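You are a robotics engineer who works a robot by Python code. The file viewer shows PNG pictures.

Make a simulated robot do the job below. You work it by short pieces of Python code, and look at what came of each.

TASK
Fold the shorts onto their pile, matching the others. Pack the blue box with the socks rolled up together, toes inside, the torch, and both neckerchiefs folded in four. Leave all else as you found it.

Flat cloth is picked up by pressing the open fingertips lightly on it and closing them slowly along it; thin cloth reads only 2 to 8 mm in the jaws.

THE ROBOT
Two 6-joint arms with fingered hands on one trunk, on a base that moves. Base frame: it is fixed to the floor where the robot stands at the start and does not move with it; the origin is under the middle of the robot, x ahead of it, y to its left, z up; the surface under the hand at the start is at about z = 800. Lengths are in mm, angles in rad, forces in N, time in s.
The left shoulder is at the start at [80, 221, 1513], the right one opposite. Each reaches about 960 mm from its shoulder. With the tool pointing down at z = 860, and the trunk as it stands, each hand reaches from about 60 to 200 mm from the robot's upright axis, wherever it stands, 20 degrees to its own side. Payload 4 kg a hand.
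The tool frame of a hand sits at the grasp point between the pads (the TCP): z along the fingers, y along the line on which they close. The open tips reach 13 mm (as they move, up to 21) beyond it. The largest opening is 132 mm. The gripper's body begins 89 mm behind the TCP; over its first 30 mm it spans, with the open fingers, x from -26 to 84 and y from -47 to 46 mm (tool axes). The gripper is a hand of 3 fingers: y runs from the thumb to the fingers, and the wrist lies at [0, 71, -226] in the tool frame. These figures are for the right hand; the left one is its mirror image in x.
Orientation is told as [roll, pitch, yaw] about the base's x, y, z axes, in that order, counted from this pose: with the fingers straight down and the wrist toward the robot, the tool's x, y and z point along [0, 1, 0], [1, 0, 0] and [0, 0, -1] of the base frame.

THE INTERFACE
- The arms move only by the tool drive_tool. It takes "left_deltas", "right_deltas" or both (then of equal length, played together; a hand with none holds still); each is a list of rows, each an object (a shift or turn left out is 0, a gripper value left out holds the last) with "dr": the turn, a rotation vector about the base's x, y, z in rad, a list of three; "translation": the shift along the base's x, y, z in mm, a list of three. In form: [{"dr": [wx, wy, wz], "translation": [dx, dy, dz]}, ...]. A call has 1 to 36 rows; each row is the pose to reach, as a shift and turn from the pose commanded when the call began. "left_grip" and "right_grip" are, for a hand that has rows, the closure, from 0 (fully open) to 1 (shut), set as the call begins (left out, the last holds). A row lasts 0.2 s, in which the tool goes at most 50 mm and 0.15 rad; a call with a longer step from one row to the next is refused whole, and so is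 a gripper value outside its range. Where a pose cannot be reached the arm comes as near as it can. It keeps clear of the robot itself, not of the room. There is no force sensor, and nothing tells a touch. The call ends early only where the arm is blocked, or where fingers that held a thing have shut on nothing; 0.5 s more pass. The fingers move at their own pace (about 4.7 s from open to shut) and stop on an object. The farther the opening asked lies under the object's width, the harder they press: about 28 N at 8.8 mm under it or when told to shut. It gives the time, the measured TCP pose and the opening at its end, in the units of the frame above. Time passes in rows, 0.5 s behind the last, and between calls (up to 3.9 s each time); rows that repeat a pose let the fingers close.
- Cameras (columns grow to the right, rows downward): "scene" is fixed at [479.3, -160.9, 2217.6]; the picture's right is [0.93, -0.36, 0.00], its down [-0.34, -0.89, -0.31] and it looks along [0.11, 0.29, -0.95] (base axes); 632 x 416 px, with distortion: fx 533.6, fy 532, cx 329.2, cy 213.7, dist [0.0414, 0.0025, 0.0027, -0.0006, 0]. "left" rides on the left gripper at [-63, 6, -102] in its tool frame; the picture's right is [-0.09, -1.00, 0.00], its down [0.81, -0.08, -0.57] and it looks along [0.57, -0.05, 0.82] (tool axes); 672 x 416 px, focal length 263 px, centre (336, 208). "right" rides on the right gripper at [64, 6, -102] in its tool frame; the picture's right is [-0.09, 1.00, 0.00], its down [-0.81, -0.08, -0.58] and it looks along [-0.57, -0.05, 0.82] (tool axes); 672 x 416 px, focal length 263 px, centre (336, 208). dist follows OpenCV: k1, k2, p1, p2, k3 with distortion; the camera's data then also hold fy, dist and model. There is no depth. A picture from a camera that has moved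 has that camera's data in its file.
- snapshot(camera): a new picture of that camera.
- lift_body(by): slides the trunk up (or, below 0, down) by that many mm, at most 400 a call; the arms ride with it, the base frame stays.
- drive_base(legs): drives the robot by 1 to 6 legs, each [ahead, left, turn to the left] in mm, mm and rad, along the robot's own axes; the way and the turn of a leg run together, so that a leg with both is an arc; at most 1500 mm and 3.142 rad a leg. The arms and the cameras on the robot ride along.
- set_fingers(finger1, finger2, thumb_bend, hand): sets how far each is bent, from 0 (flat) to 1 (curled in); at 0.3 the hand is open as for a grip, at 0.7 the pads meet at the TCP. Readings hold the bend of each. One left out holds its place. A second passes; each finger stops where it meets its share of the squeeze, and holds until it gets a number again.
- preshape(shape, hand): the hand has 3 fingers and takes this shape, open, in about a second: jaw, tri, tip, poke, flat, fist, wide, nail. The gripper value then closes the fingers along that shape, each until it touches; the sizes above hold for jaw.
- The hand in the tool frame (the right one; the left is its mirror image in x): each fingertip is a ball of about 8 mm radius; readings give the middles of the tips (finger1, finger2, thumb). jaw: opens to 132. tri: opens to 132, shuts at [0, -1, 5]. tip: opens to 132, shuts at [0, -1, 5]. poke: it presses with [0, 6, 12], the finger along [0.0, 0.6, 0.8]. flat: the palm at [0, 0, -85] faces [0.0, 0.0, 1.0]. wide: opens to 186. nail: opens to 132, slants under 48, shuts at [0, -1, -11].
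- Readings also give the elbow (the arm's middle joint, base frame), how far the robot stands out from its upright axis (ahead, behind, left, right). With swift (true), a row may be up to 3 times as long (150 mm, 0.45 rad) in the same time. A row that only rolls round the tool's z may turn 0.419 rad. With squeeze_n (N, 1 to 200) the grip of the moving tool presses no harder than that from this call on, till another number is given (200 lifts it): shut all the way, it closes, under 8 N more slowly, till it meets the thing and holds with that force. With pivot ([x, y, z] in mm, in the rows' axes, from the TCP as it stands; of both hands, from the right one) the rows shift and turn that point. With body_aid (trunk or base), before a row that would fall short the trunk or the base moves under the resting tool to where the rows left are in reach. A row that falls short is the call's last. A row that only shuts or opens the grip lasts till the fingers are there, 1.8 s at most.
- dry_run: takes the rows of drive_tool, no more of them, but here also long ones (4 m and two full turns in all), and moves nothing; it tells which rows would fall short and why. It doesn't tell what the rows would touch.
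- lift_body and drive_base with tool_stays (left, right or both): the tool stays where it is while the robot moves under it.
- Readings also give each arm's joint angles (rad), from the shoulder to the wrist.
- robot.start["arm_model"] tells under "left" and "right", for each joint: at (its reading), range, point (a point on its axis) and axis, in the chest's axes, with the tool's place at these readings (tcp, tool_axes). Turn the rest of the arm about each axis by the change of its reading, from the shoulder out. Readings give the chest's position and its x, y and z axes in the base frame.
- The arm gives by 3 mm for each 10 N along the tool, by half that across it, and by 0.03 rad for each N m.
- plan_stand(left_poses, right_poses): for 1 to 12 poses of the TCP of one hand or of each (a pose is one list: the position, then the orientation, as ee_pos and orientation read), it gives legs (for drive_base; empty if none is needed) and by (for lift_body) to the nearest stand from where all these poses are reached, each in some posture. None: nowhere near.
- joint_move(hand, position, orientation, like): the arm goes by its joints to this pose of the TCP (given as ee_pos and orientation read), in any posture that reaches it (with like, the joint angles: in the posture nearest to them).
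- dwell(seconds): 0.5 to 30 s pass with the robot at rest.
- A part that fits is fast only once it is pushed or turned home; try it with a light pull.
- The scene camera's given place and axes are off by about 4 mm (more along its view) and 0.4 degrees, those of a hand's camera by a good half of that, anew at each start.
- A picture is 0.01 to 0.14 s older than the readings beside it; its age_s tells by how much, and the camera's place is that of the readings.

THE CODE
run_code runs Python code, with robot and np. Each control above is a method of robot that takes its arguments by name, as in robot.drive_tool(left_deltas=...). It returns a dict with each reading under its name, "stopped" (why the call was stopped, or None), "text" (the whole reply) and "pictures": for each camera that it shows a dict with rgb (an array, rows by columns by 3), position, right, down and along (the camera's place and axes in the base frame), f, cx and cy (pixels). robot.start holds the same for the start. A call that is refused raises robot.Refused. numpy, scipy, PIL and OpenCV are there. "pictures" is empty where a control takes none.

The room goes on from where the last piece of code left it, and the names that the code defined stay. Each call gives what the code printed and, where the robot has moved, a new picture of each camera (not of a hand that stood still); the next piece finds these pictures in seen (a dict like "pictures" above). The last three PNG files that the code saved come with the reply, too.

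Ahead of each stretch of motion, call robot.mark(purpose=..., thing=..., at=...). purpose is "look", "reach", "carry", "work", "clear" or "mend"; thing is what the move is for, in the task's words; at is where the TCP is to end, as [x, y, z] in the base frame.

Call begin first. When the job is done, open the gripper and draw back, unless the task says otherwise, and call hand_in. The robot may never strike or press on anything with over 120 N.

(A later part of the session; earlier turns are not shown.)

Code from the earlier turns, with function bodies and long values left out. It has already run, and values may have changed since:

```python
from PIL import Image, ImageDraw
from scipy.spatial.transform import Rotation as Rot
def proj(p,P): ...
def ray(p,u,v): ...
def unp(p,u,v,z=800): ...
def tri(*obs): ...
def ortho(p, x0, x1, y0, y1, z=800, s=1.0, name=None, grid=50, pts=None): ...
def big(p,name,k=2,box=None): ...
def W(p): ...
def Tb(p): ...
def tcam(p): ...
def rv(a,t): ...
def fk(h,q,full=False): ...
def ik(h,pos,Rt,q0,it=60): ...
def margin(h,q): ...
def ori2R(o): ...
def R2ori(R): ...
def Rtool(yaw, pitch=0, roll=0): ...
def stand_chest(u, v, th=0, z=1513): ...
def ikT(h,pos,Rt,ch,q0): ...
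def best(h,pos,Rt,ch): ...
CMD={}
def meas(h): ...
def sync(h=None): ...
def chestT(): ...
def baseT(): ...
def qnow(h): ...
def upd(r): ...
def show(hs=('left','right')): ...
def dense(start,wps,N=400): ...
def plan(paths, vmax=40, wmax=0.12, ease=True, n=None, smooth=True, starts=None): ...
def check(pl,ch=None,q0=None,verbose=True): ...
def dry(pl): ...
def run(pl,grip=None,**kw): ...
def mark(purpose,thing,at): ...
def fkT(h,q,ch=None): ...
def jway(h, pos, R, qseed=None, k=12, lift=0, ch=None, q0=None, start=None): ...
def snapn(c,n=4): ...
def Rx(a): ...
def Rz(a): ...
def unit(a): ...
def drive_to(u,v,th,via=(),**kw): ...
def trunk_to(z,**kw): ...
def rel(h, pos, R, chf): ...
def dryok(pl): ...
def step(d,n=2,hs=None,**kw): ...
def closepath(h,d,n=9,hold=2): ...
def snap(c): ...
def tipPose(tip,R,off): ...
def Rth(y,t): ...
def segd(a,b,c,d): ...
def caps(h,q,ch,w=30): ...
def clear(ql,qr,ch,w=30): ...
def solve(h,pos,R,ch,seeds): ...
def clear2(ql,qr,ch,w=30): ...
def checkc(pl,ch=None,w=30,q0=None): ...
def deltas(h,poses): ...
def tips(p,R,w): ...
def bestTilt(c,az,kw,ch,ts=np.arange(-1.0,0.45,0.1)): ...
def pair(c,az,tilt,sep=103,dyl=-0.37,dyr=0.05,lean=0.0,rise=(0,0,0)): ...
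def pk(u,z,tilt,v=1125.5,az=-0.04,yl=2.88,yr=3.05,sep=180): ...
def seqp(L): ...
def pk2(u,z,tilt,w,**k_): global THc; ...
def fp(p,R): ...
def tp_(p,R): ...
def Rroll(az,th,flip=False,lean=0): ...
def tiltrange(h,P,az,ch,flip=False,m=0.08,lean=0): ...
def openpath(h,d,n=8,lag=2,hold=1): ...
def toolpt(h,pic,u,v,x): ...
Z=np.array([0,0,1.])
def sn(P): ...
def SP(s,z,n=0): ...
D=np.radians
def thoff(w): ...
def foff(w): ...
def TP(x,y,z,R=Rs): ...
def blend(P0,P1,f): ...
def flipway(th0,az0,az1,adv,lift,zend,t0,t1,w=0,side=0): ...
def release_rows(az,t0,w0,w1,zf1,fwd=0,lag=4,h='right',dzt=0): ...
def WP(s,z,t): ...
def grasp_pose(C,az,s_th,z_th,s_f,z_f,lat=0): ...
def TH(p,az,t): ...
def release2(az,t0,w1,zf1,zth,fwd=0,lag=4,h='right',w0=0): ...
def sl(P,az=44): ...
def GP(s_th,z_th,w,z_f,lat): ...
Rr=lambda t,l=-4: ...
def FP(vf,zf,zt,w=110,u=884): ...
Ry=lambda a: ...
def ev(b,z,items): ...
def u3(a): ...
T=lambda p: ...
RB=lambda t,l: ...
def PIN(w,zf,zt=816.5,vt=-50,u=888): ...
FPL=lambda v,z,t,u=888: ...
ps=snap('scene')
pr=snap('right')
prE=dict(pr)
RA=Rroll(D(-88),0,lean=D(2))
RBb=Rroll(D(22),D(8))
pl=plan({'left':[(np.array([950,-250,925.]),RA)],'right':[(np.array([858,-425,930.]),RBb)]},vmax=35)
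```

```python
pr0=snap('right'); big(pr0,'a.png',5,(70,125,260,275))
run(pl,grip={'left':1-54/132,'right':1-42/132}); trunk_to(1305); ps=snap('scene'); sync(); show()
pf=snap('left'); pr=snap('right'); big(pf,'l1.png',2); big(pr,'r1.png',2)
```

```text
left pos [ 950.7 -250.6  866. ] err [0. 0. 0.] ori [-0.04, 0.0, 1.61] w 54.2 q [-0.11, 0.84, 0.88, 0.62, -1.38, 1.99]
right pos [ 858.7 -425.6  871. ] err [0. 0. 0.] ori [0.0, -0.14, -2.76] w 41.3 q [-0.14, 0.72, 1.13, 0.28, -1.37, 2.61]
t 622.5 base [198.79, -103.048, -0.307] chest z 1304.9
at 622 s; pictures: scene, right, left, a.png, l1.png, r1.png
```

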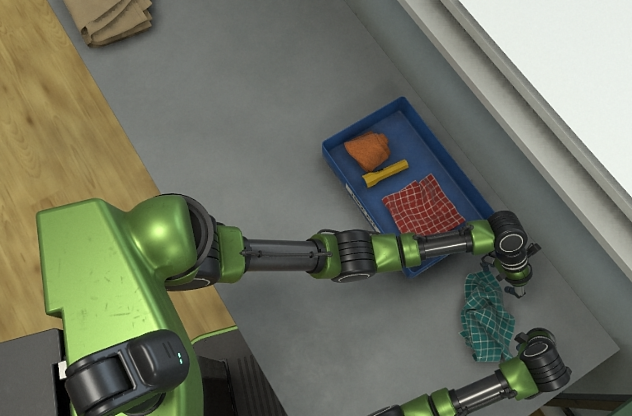

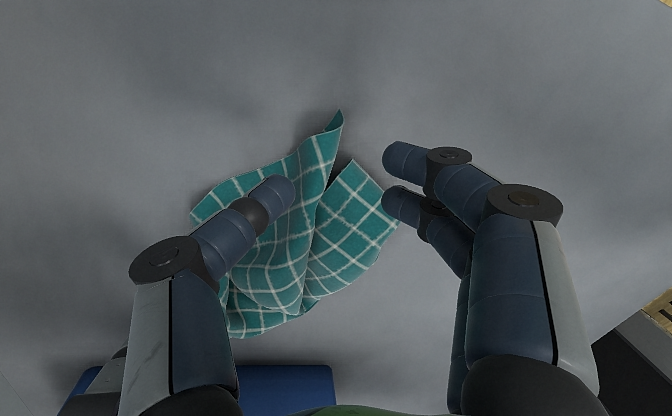

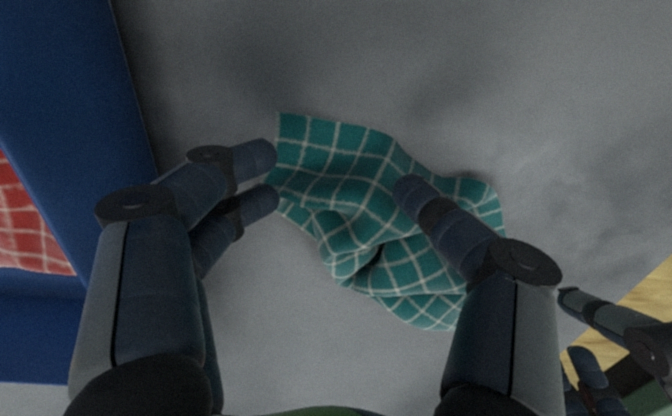

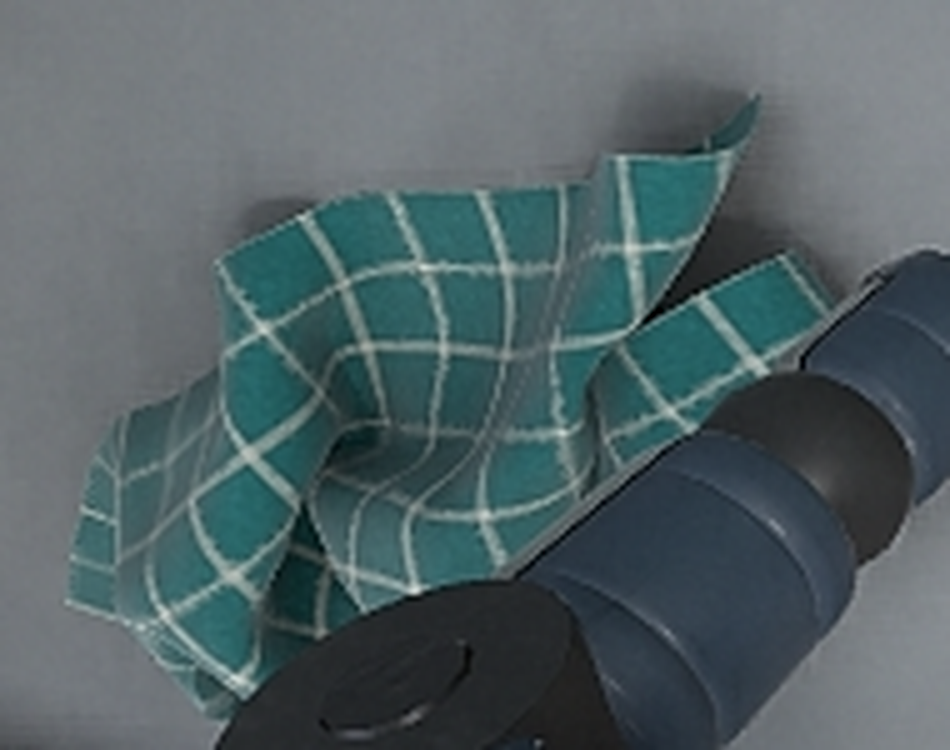

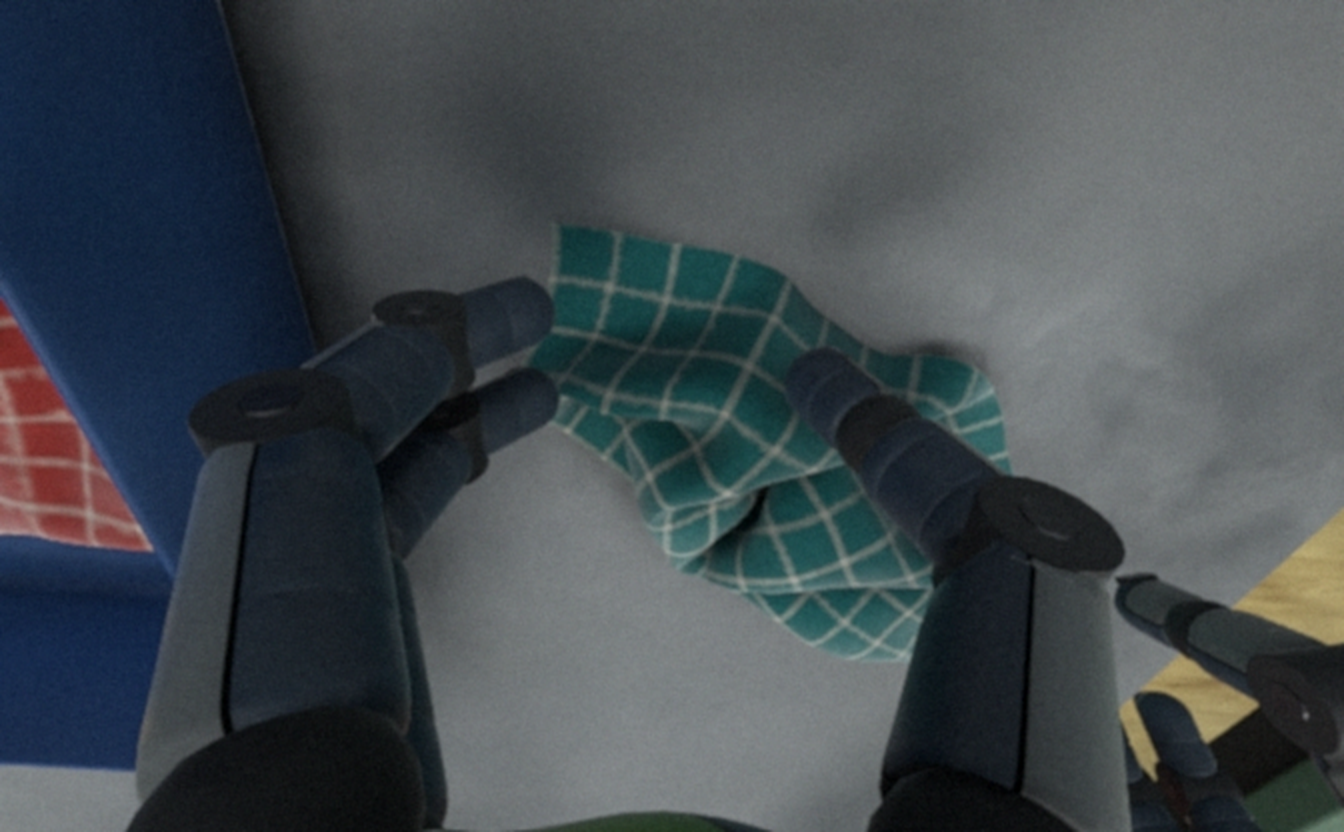

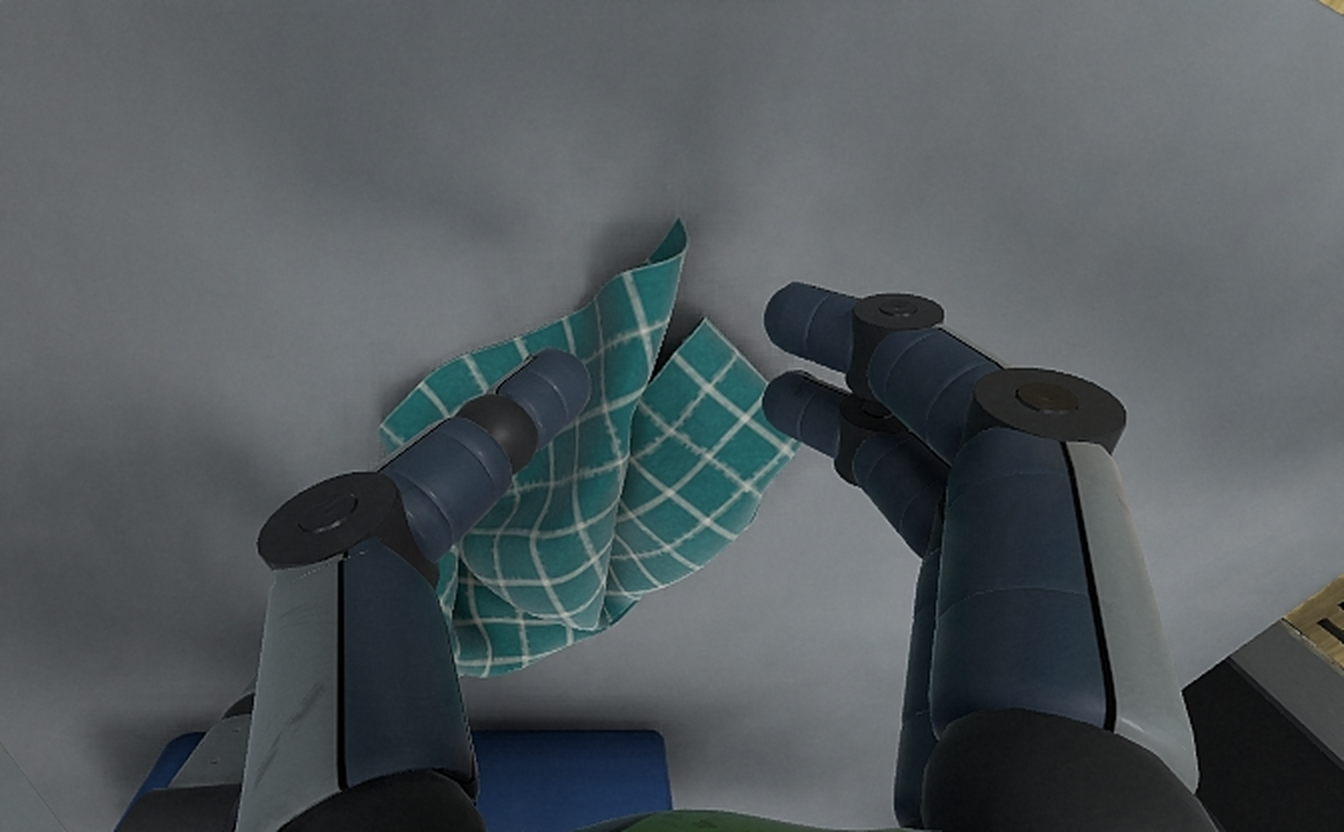

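```python
for nm,a,b in [('tip',(222,144),(679,218)),('creaseEnd',(216,155.4),(684,253)),('e14',(194.4,156.4),(626,272)),('flap',(228.4,175),(706,318)),('e12',(182.6,162.4),(566,318)),('e11',(166.6,163.4),(519,340)),('c14r1',(196,174.4),(641,332)),('cr',(197.4,190),(648,385))]:
    print(nm,tri((pr0,*a),(pr,b[0]/2,b[1]/2)))
ortho(pf,880,1000,-330,-190,z=803,s=6,name='o1.png',grid=20); ortho(pr,800,930,-470,-340,z=815,s=6,name='o2.png',grid=20)
```

```text
tip (array([ 852.1, -448.2,  798.9]), [0.11213246083070683, 0.17315258277718382])
creaseEnd (array([ 850.8, -441.5,  813.1]), [0.027603536841180647, 0.016848914247637393])
e14 (array([ 867.3, -433.1,  818.9]), [0.21798874405260074, 0.3576877277853567])
flap (array([ 834. , -419.3,  802.7]), [0.3679014472297037, 0.5576009220266785])
e12 (array([ 880.7, -406.8,  800.1]), [0.15139360084912895, 0.23894009832770172])
e11 (array([ 895.3, -394.5,  798.1]), [0.33665462577404853, 0.49228845373356883])
c14r1 (array([ 859.3, -417.8,  824. ]), [0.10544104706317378, 0.15300768415001936])
cr (array([ 852.8, -401.1,  825.2]), [0.44381482855536447, 0.6823309319058478])
at 622 s; pictures: o1.png, o2.png
```

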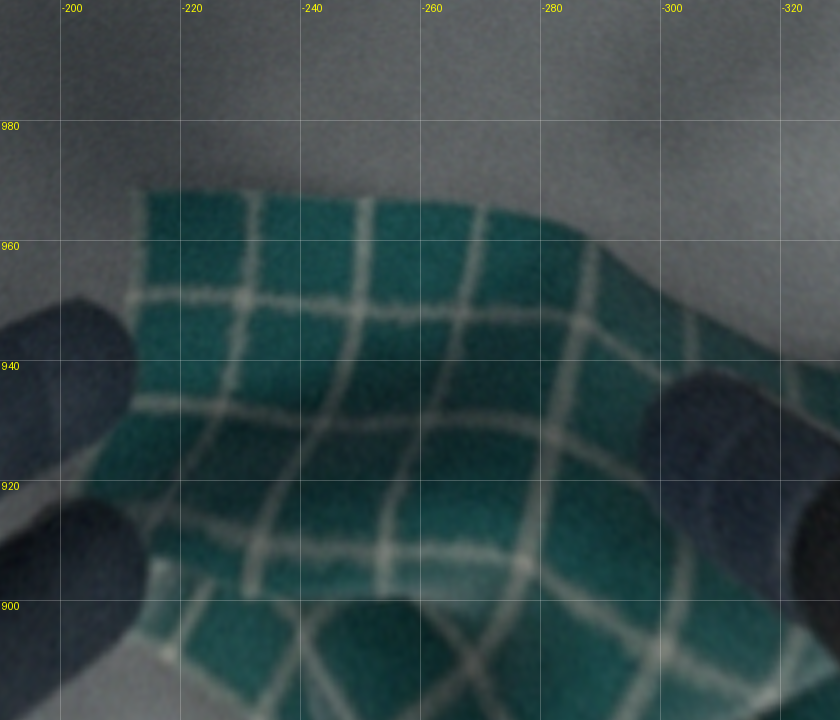

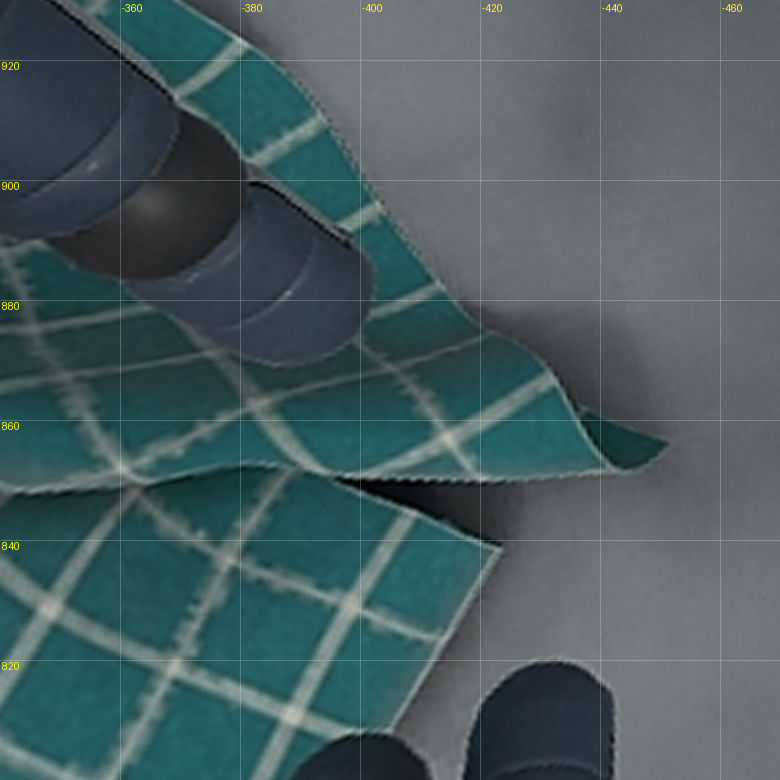

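```python
RA=Rroll(D(-91),0,lean=D(1)); GA=np.array([951.5,-250,812.3])
RBb=Rroll(D(22),D(7)); GB=tipPose(np.array([890.6,-406.6,811]),RBb,thoff(41))[0]
print([np.round(t) for t in tips(GA,RA,52)],[np.round(t) for t in tips(GB,RBb,41)])
pl=plan({'left':[(GA+Z*8,RA)],'right':[(GB+Z*8,RBb)]},vmax=18)
for dz in (3,0): pl['left'].append((GA+Z*dz,RA)); pl['right'].append((GB+Z*dz,RBb))
check(pl); checkc(pl)
if dryok(pl):
    run(pl,grip={'left':1-51/132}); show()
    pf=snap('left'); pr=snap('right'); Image.fromarray(np.vstack([pf['rgb'],pr['rgb']])).save('a.png')
```

```text
[array([ 940., -216.,  807.]), array([ 964., -217.,  807.]), array([ 951., -285.,  808.])] [array([ 842., -439.,  817.]), array([ 833., -417.,  817.]), array([ 891., -407.,  811.])]
left rows 7 min margin 0.49 at 6 max dq 0.07 err 0.0001 q end [-0.1, 0.94, 0.52, 0.68, -1.22, 1.79] low elbow [ 625.9  -42.1 1090. ]
right rows 7 min margin 0.40 at 0 max dq 0.04 err 0.0002 q end [-0.15, 0.72, 0.96, 0.3, -1.19, 2.57] low elbow [ 484.4 -381.6 1049.1]
clear (75, 'th1', 'th1', 6)
left pos [ 952.4 -250.2  814.6] err [ 0.9 -0.2  2.3] ori [-0.02, -0.0, 1.55] w 51.5 q [-0.11, 0.91, 0.59, 0.66, -1.25, 1.82]
right pos [ 863.4 -416.7  818.2] err [-0.8  0.5 -0.6] ori [-0.0, -0.12, -2.76] w 41.3 q [-0.15, 0.71, 0.99, 0.3, -1.21, 2.57]
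t 624.2 base [198.79, -103.048, -0.305] chest z 1305.2
at 624 s; pictures: scene, right, left, a.png
```

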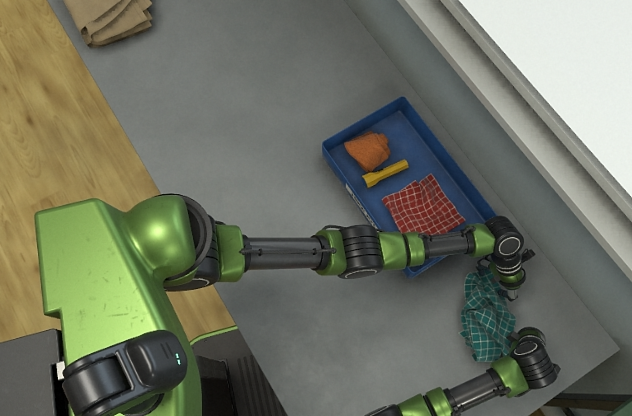

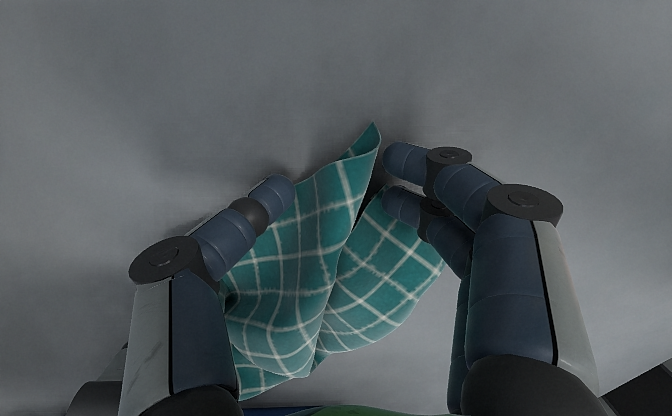

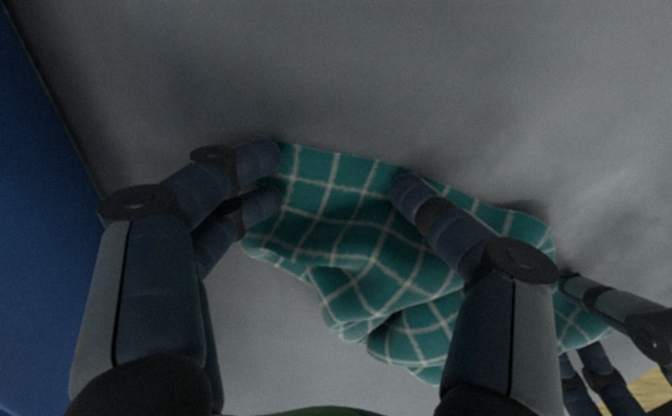

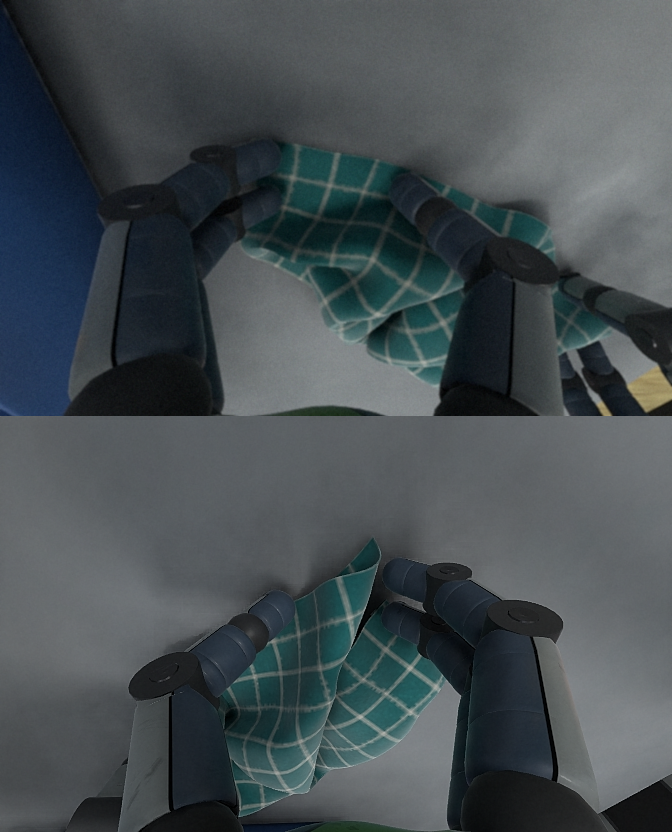

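```python
run({'left':closepath('left',np.array([0,8,0]),n=9,hold=3),'right':closepath('right',-u3(22)*4+Z*1,n=7,hold=5)},grip={'left':1,'right':1}); show()
pf=snap('left'); pr=snap('right'); big(pf,'l1.png',2); big(pr,'r1.png',2)
```

```text
left pos [ 952.2 -244.7  814.7] err [ 0.7 -2.7  2.4] ori [-0.02, 0.01, 1.55] w 0.0 q [-0.09, 0.88, 0.64, 0.67, -1.28, 1.82]
right pos [ 860.6 -417.6  818.8] err [ 0.1  1.2 -1. ] ori [-0.01, -0.12, -2.76] w 0.0 q [-0.15, 0.7, 1.02, 0.31, -1.22, 2.57]
t 630.0 base [198.79, -103.048, -0.307] chest z 1305.1
at 630 s; pictures: scene, right, left, l1.png, r1.png
```

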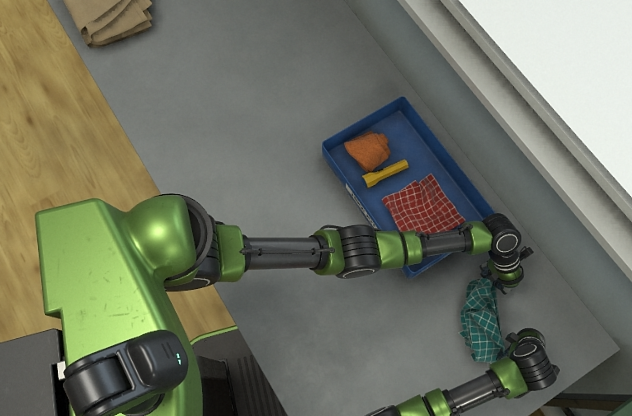

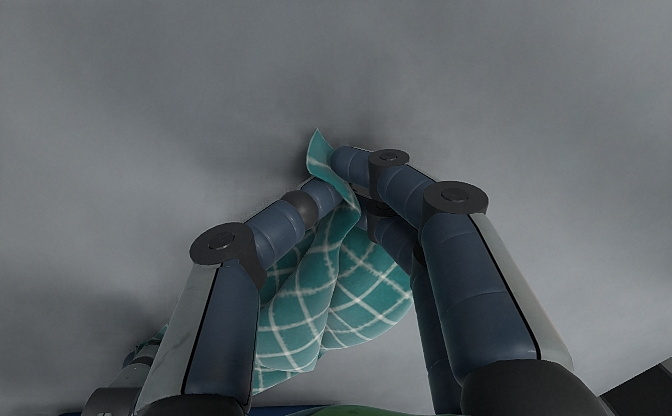

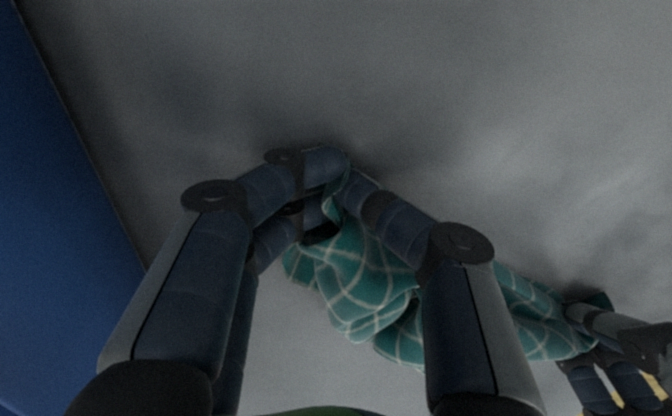

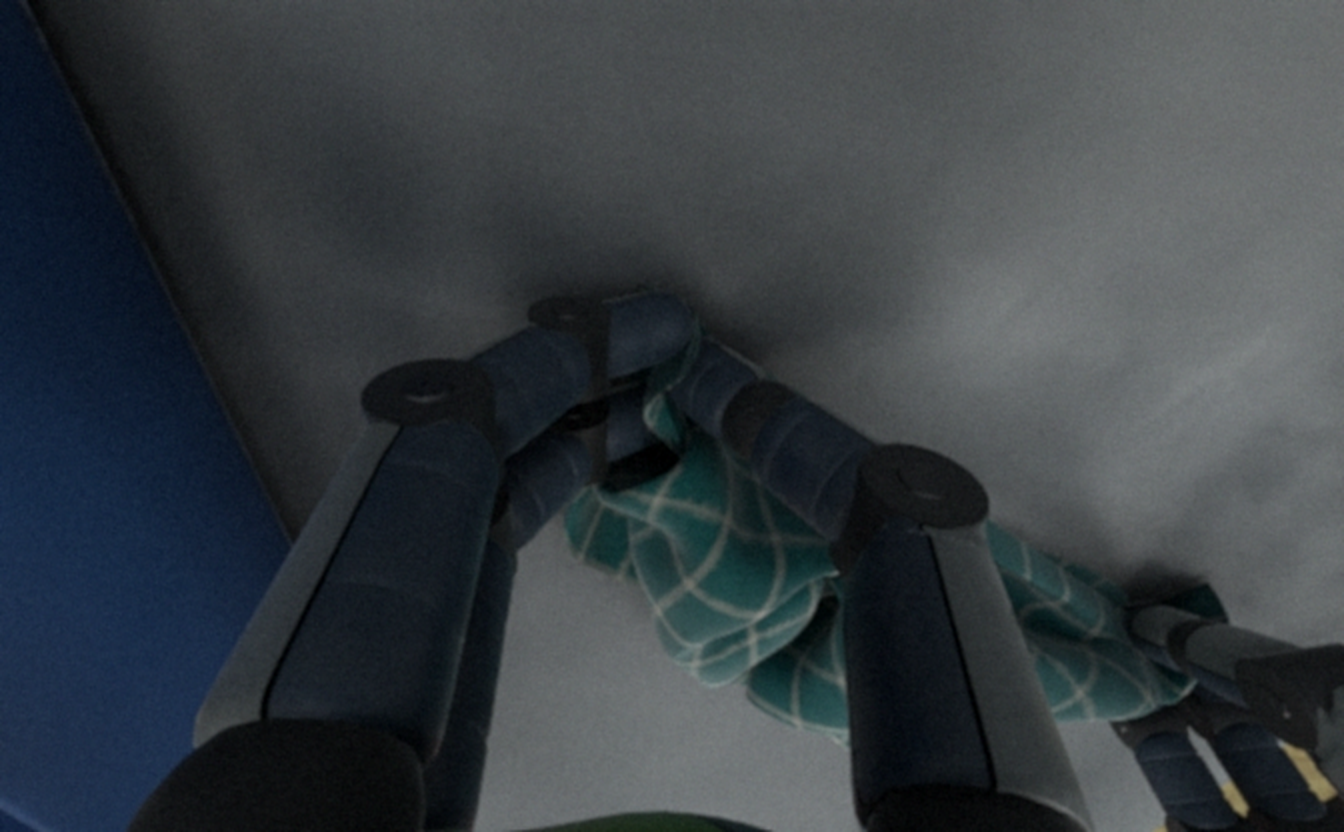

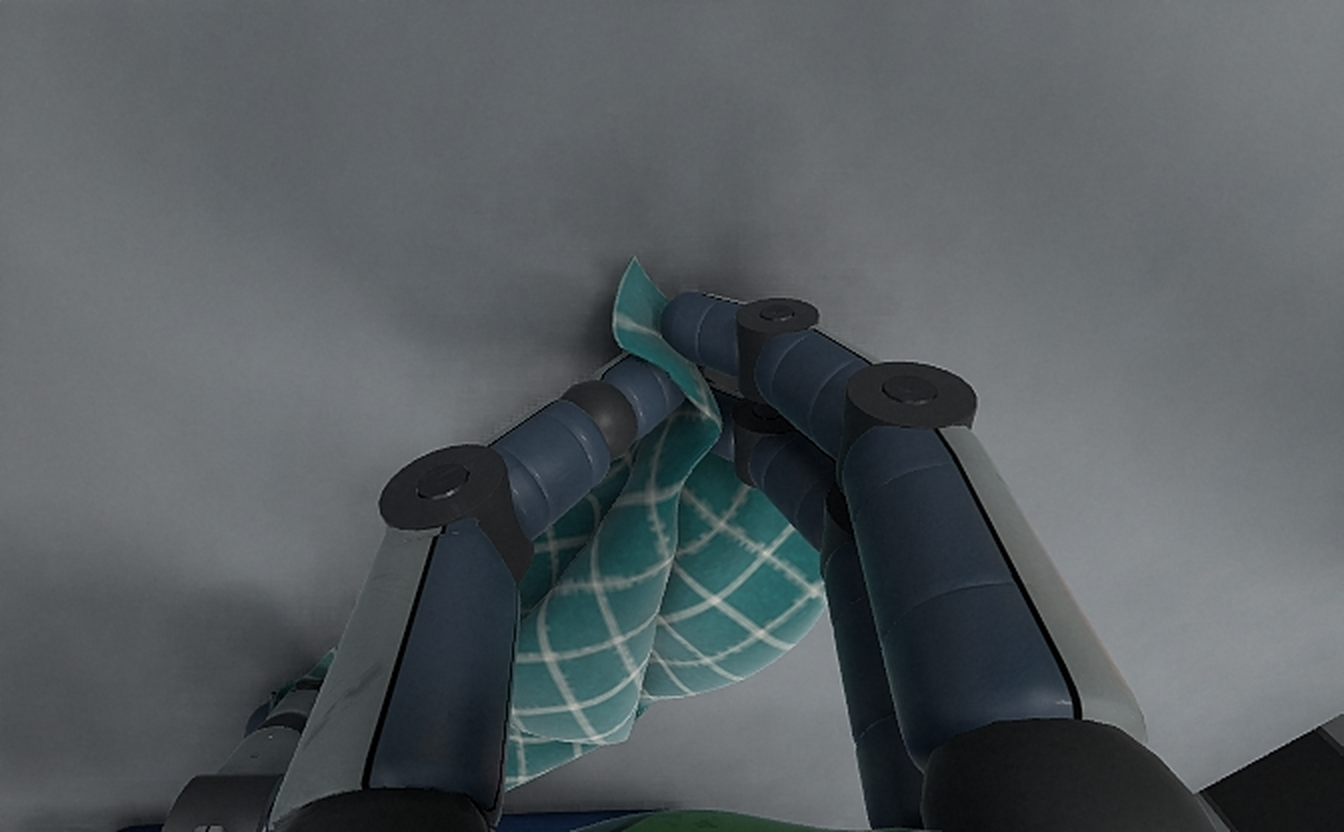

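```python
pL,RL=CMD['left']; pR,RR=CMD['right']
Rz=lambda a: Rot.from_euler('z',D(a)).as_matrix()
wl=[(pL+np.array([-4,-3,40.]),RL),(np.array([885,-250,925.]),Rroll(D(-93),0,lean=D(8)))]
wr=[(pR+np.array([0,2,36.]),RR),(np.array([826,-431,925.]),Ry(-8)@Rroll(D(31),D(5)))]
pl=plan({'left':wl,'right':wr},vmax=16); check(pl); checkc(pl); print(np.linalg.norm(wl[-1][0]-wr[-1][0]))
mark('work','teal neckerchief (shake out and spread)',[700,-100,815]); run(pl); trunk_to(1520); ps=snap('scene'); sync(); show()
pf=snap('left'); pr=snap('right'); big(pf,'l1.png',2); big(pr,'r1.png',2); big(ps,'s1.png',4,(400,220,600,416))
```

```text
left rows 11 min margin 0.41 at 10 max dq 0.11 err 0.0001 q end [-0.16, 0.64, 1.4, 0.58, -1.6, 2.08] low elbow [ 569.4  -32.9 1027.9]
right rows 11 min margin 0.41 at 2 max dq 0.07 err 0.0002 q end [-0.09, 0.58, 1.51, 0.43, -1.48, 2.46] low elbow [ 441.6 -390.2 1012. ]
clear (74, 'th1', 'th1', 6)
190.37331745809337
left pos [ 885.  -249.6 1137.8] err [0. 0. 0.] ori [-0.14, -0.0, 1.52] w 0.0 q [-0.17, 0.63, 1.43, 0.57, -1.6, 2.09]
right pos [ 825.7 -431.1 1138.1] err [0. 0. 0.] ori [0.07, 0.03, -2.6] w 0.0 q [-0.09, 0.56, 1.54, 0.43, -1.49, 2.46]
t 635.9 base [198.79, -103.048, -0.307] chest z 1520.4
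at 636 s; pictures: scene, right, left, l1.png, r1.png, s1.png
```

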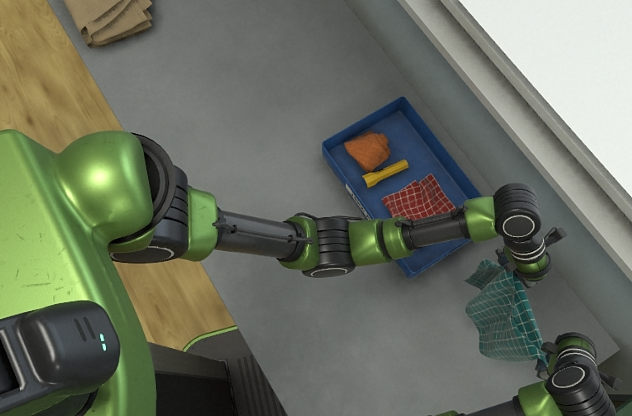

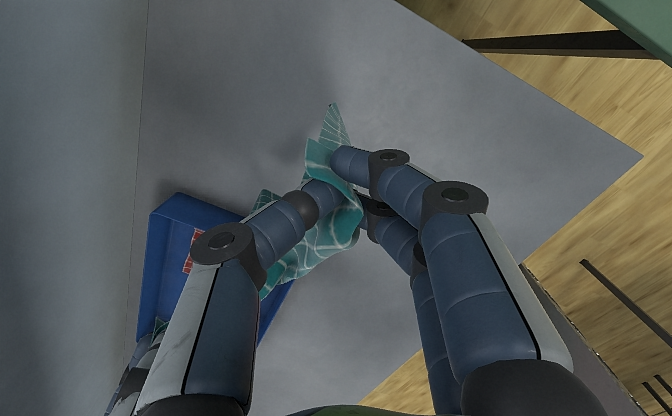

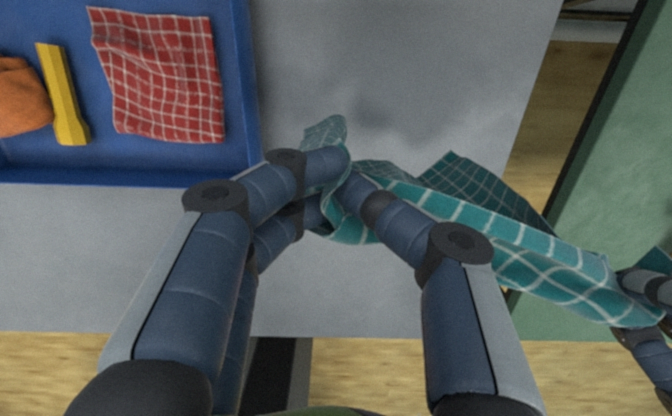

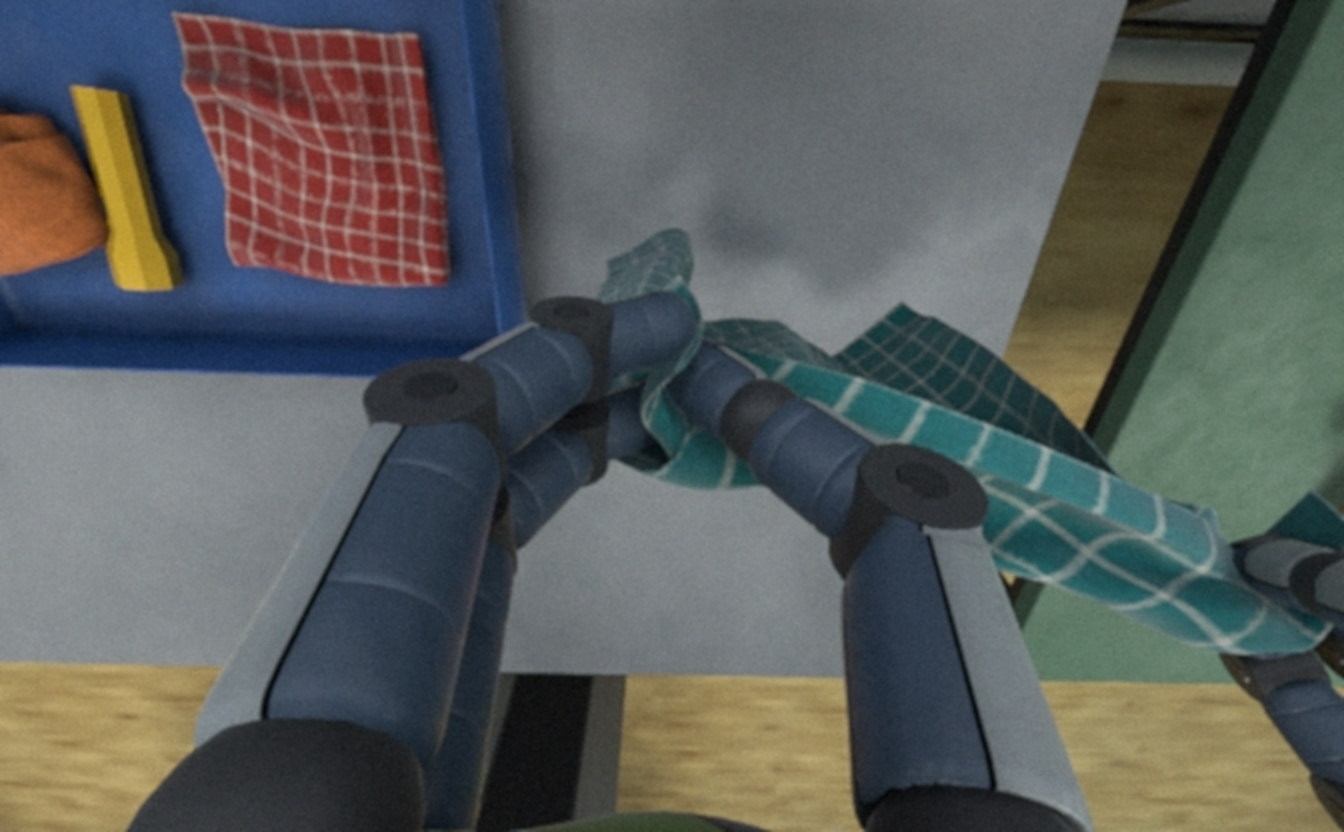

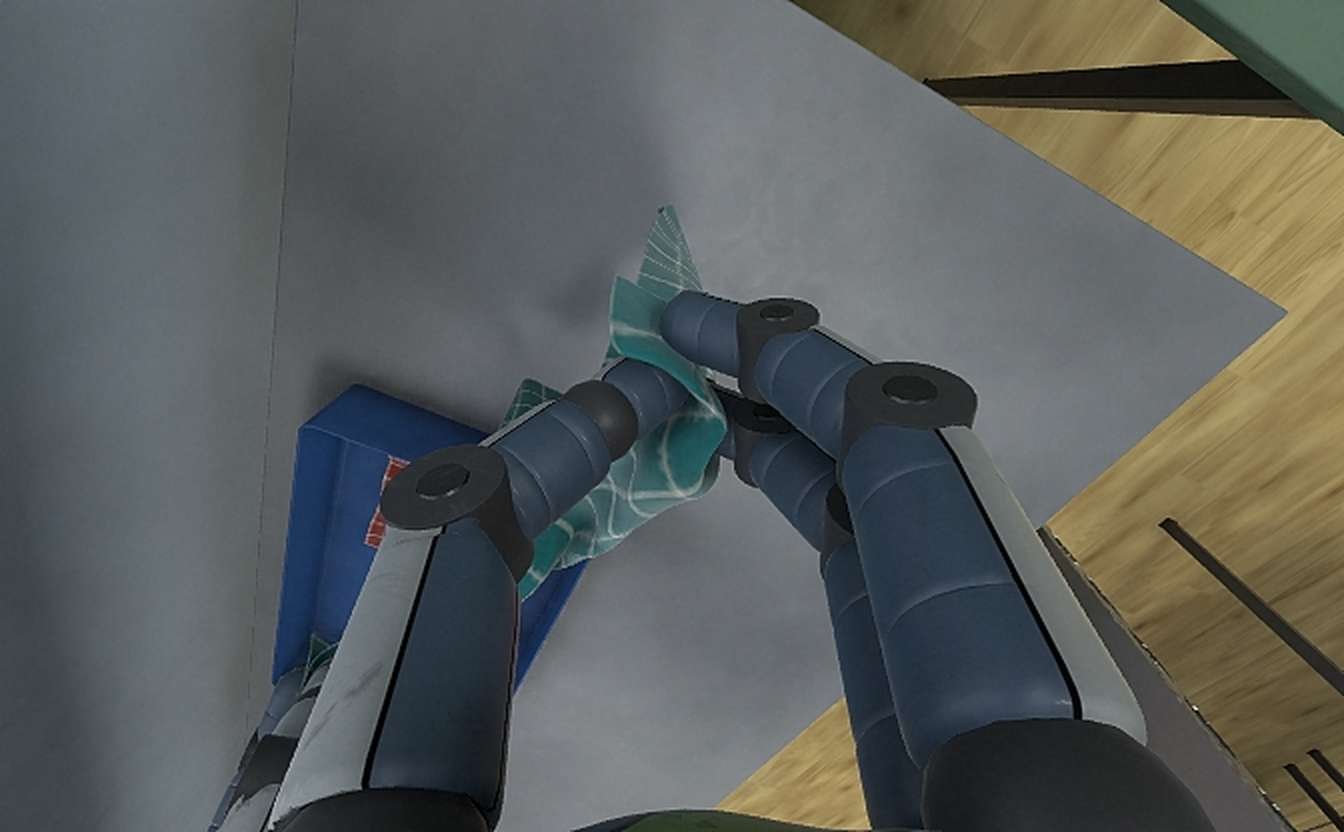

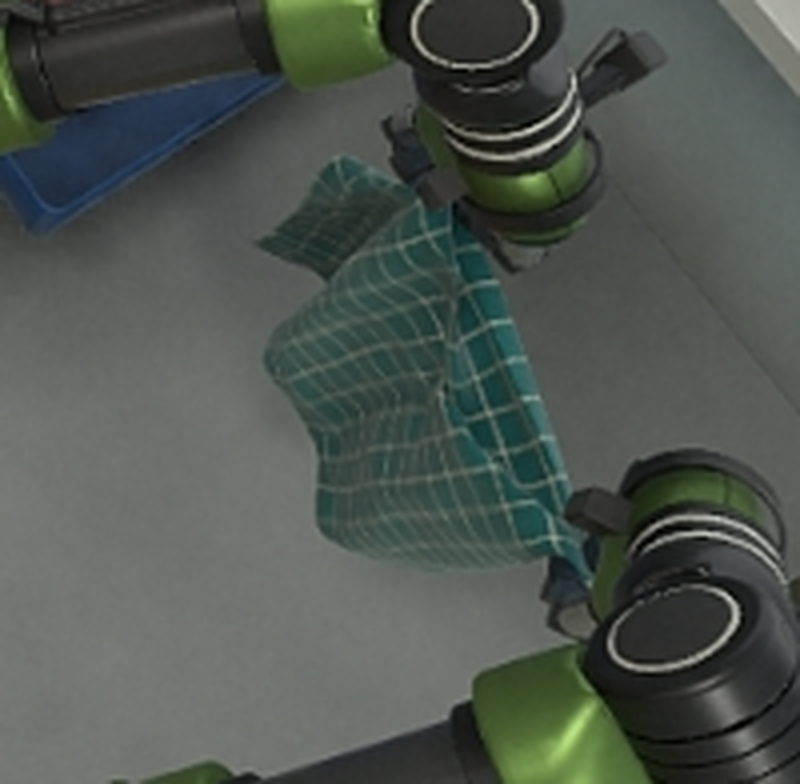

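```python
def HL(u,z,l): return (np.array([u,-30,z],float),Ry(l)@Rroll(D(-78),0))
def HR(u,z,l): return (np.array([u-6,-219,z],float),Ry(l)@Rroll(D(50),D(4)))
for zc in (1400,1430):
    ch=stand_chest(0,-125,0,zc)
    print(zc,[[(round(best('left',*HL(u,z,l),ch)[0],2),round(best('right',*HR(u,z,l),ch)[0],2)) for l in ls] for u,z,ls in [(490,1040,(-10,-20)),(520,1040,(-10,-20)),(600,960,(-10,)),(690,816,(0,-5))]])
```

```text
1400 [[(0.15, 0.27), (0.24, 0.19)], [(0.16, 0.32), (0.3, 0.27)], [(0.39, 0.52)], [(0.72, 0.72), (0.77, 0.74)]]
1430 [[(0.22, 0.31), (0.29, 0.24)], [(0.23, 0.4), (0.37, 0.32)], [(0.46, 0.55)], [(0.52, 0.78), (0.71, 0.8)]]
at 636 s; pictures: none, as the robot has not moved
```

```python
chf=stand_chest(-225,-125,0,1415)
a=rel('left',*HL(275,1040,-17),chf); b=rel('right',*HR(275,1040,-15),chf); print(a[0],b[0])
pl=plan({'left':[a],'right':[b]},vmax=22); check(pl); checkc(pl)
print([round(np.linalg.norm(x[0]-y[0])) for x,y in zip(pl['left'],pl['right'])])
if dryok(pl):
    run(pl); drive_to(-225,-125,0); snap('scene'); sync(); trunk_to(1415); ps=snap('scene'); sync(); show()
    pf=snap('left'); pr=snap('right'); big(pf,'l1.png',2); big(pr,'r1.png',2); big(ps,'s1.png',4,(150,250,370,416))
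```

```text
[ 703.  -163.7 1145.5] [ 641.  -342.4 1145.5]
left rows 11 min margin 0.29 at 9 max dq 0.10 err 0.0001 q end [-0.17, 0.08, 2.25, 0.6, -1.72, 2.12] low elbow [ 402.3   50.8 1149.8]
right rows 11 min margin 0.27 at 10 max dq 0.10 err 0.0001 q end [-0.26, 0.05, 2.29, 0.29, -1.56, 2.58] low elbow [ 267.3 -342.9 1147.8]
clear (74, 'th1', 'th1', 8)
[191, 191, 191, 190, 190, 190, 190, 190, 189, 189, 189]
left pos [ 278.   -32.6 1042.1] err [0. 0. 0.] ori [-0.29, 0.06, 1.78] w 0.0 q [-0.17, 0.08, 2.26, 0.6, -1.73, 2.13]
right pos [ 274.1 -221.3 1041.4] err [0. 0. 0.] ori [0.2, 0.1, -2.26] w 0.0 q [-0.26, 0.05, 2.3, 0.3, -1.57, 2.58]
t 646.1 base [-215.148, -131.171, 0.011] chest z 1414.4
at 646 s; pictures: scene, right, left, l1.png, r1.png, s1.png
```

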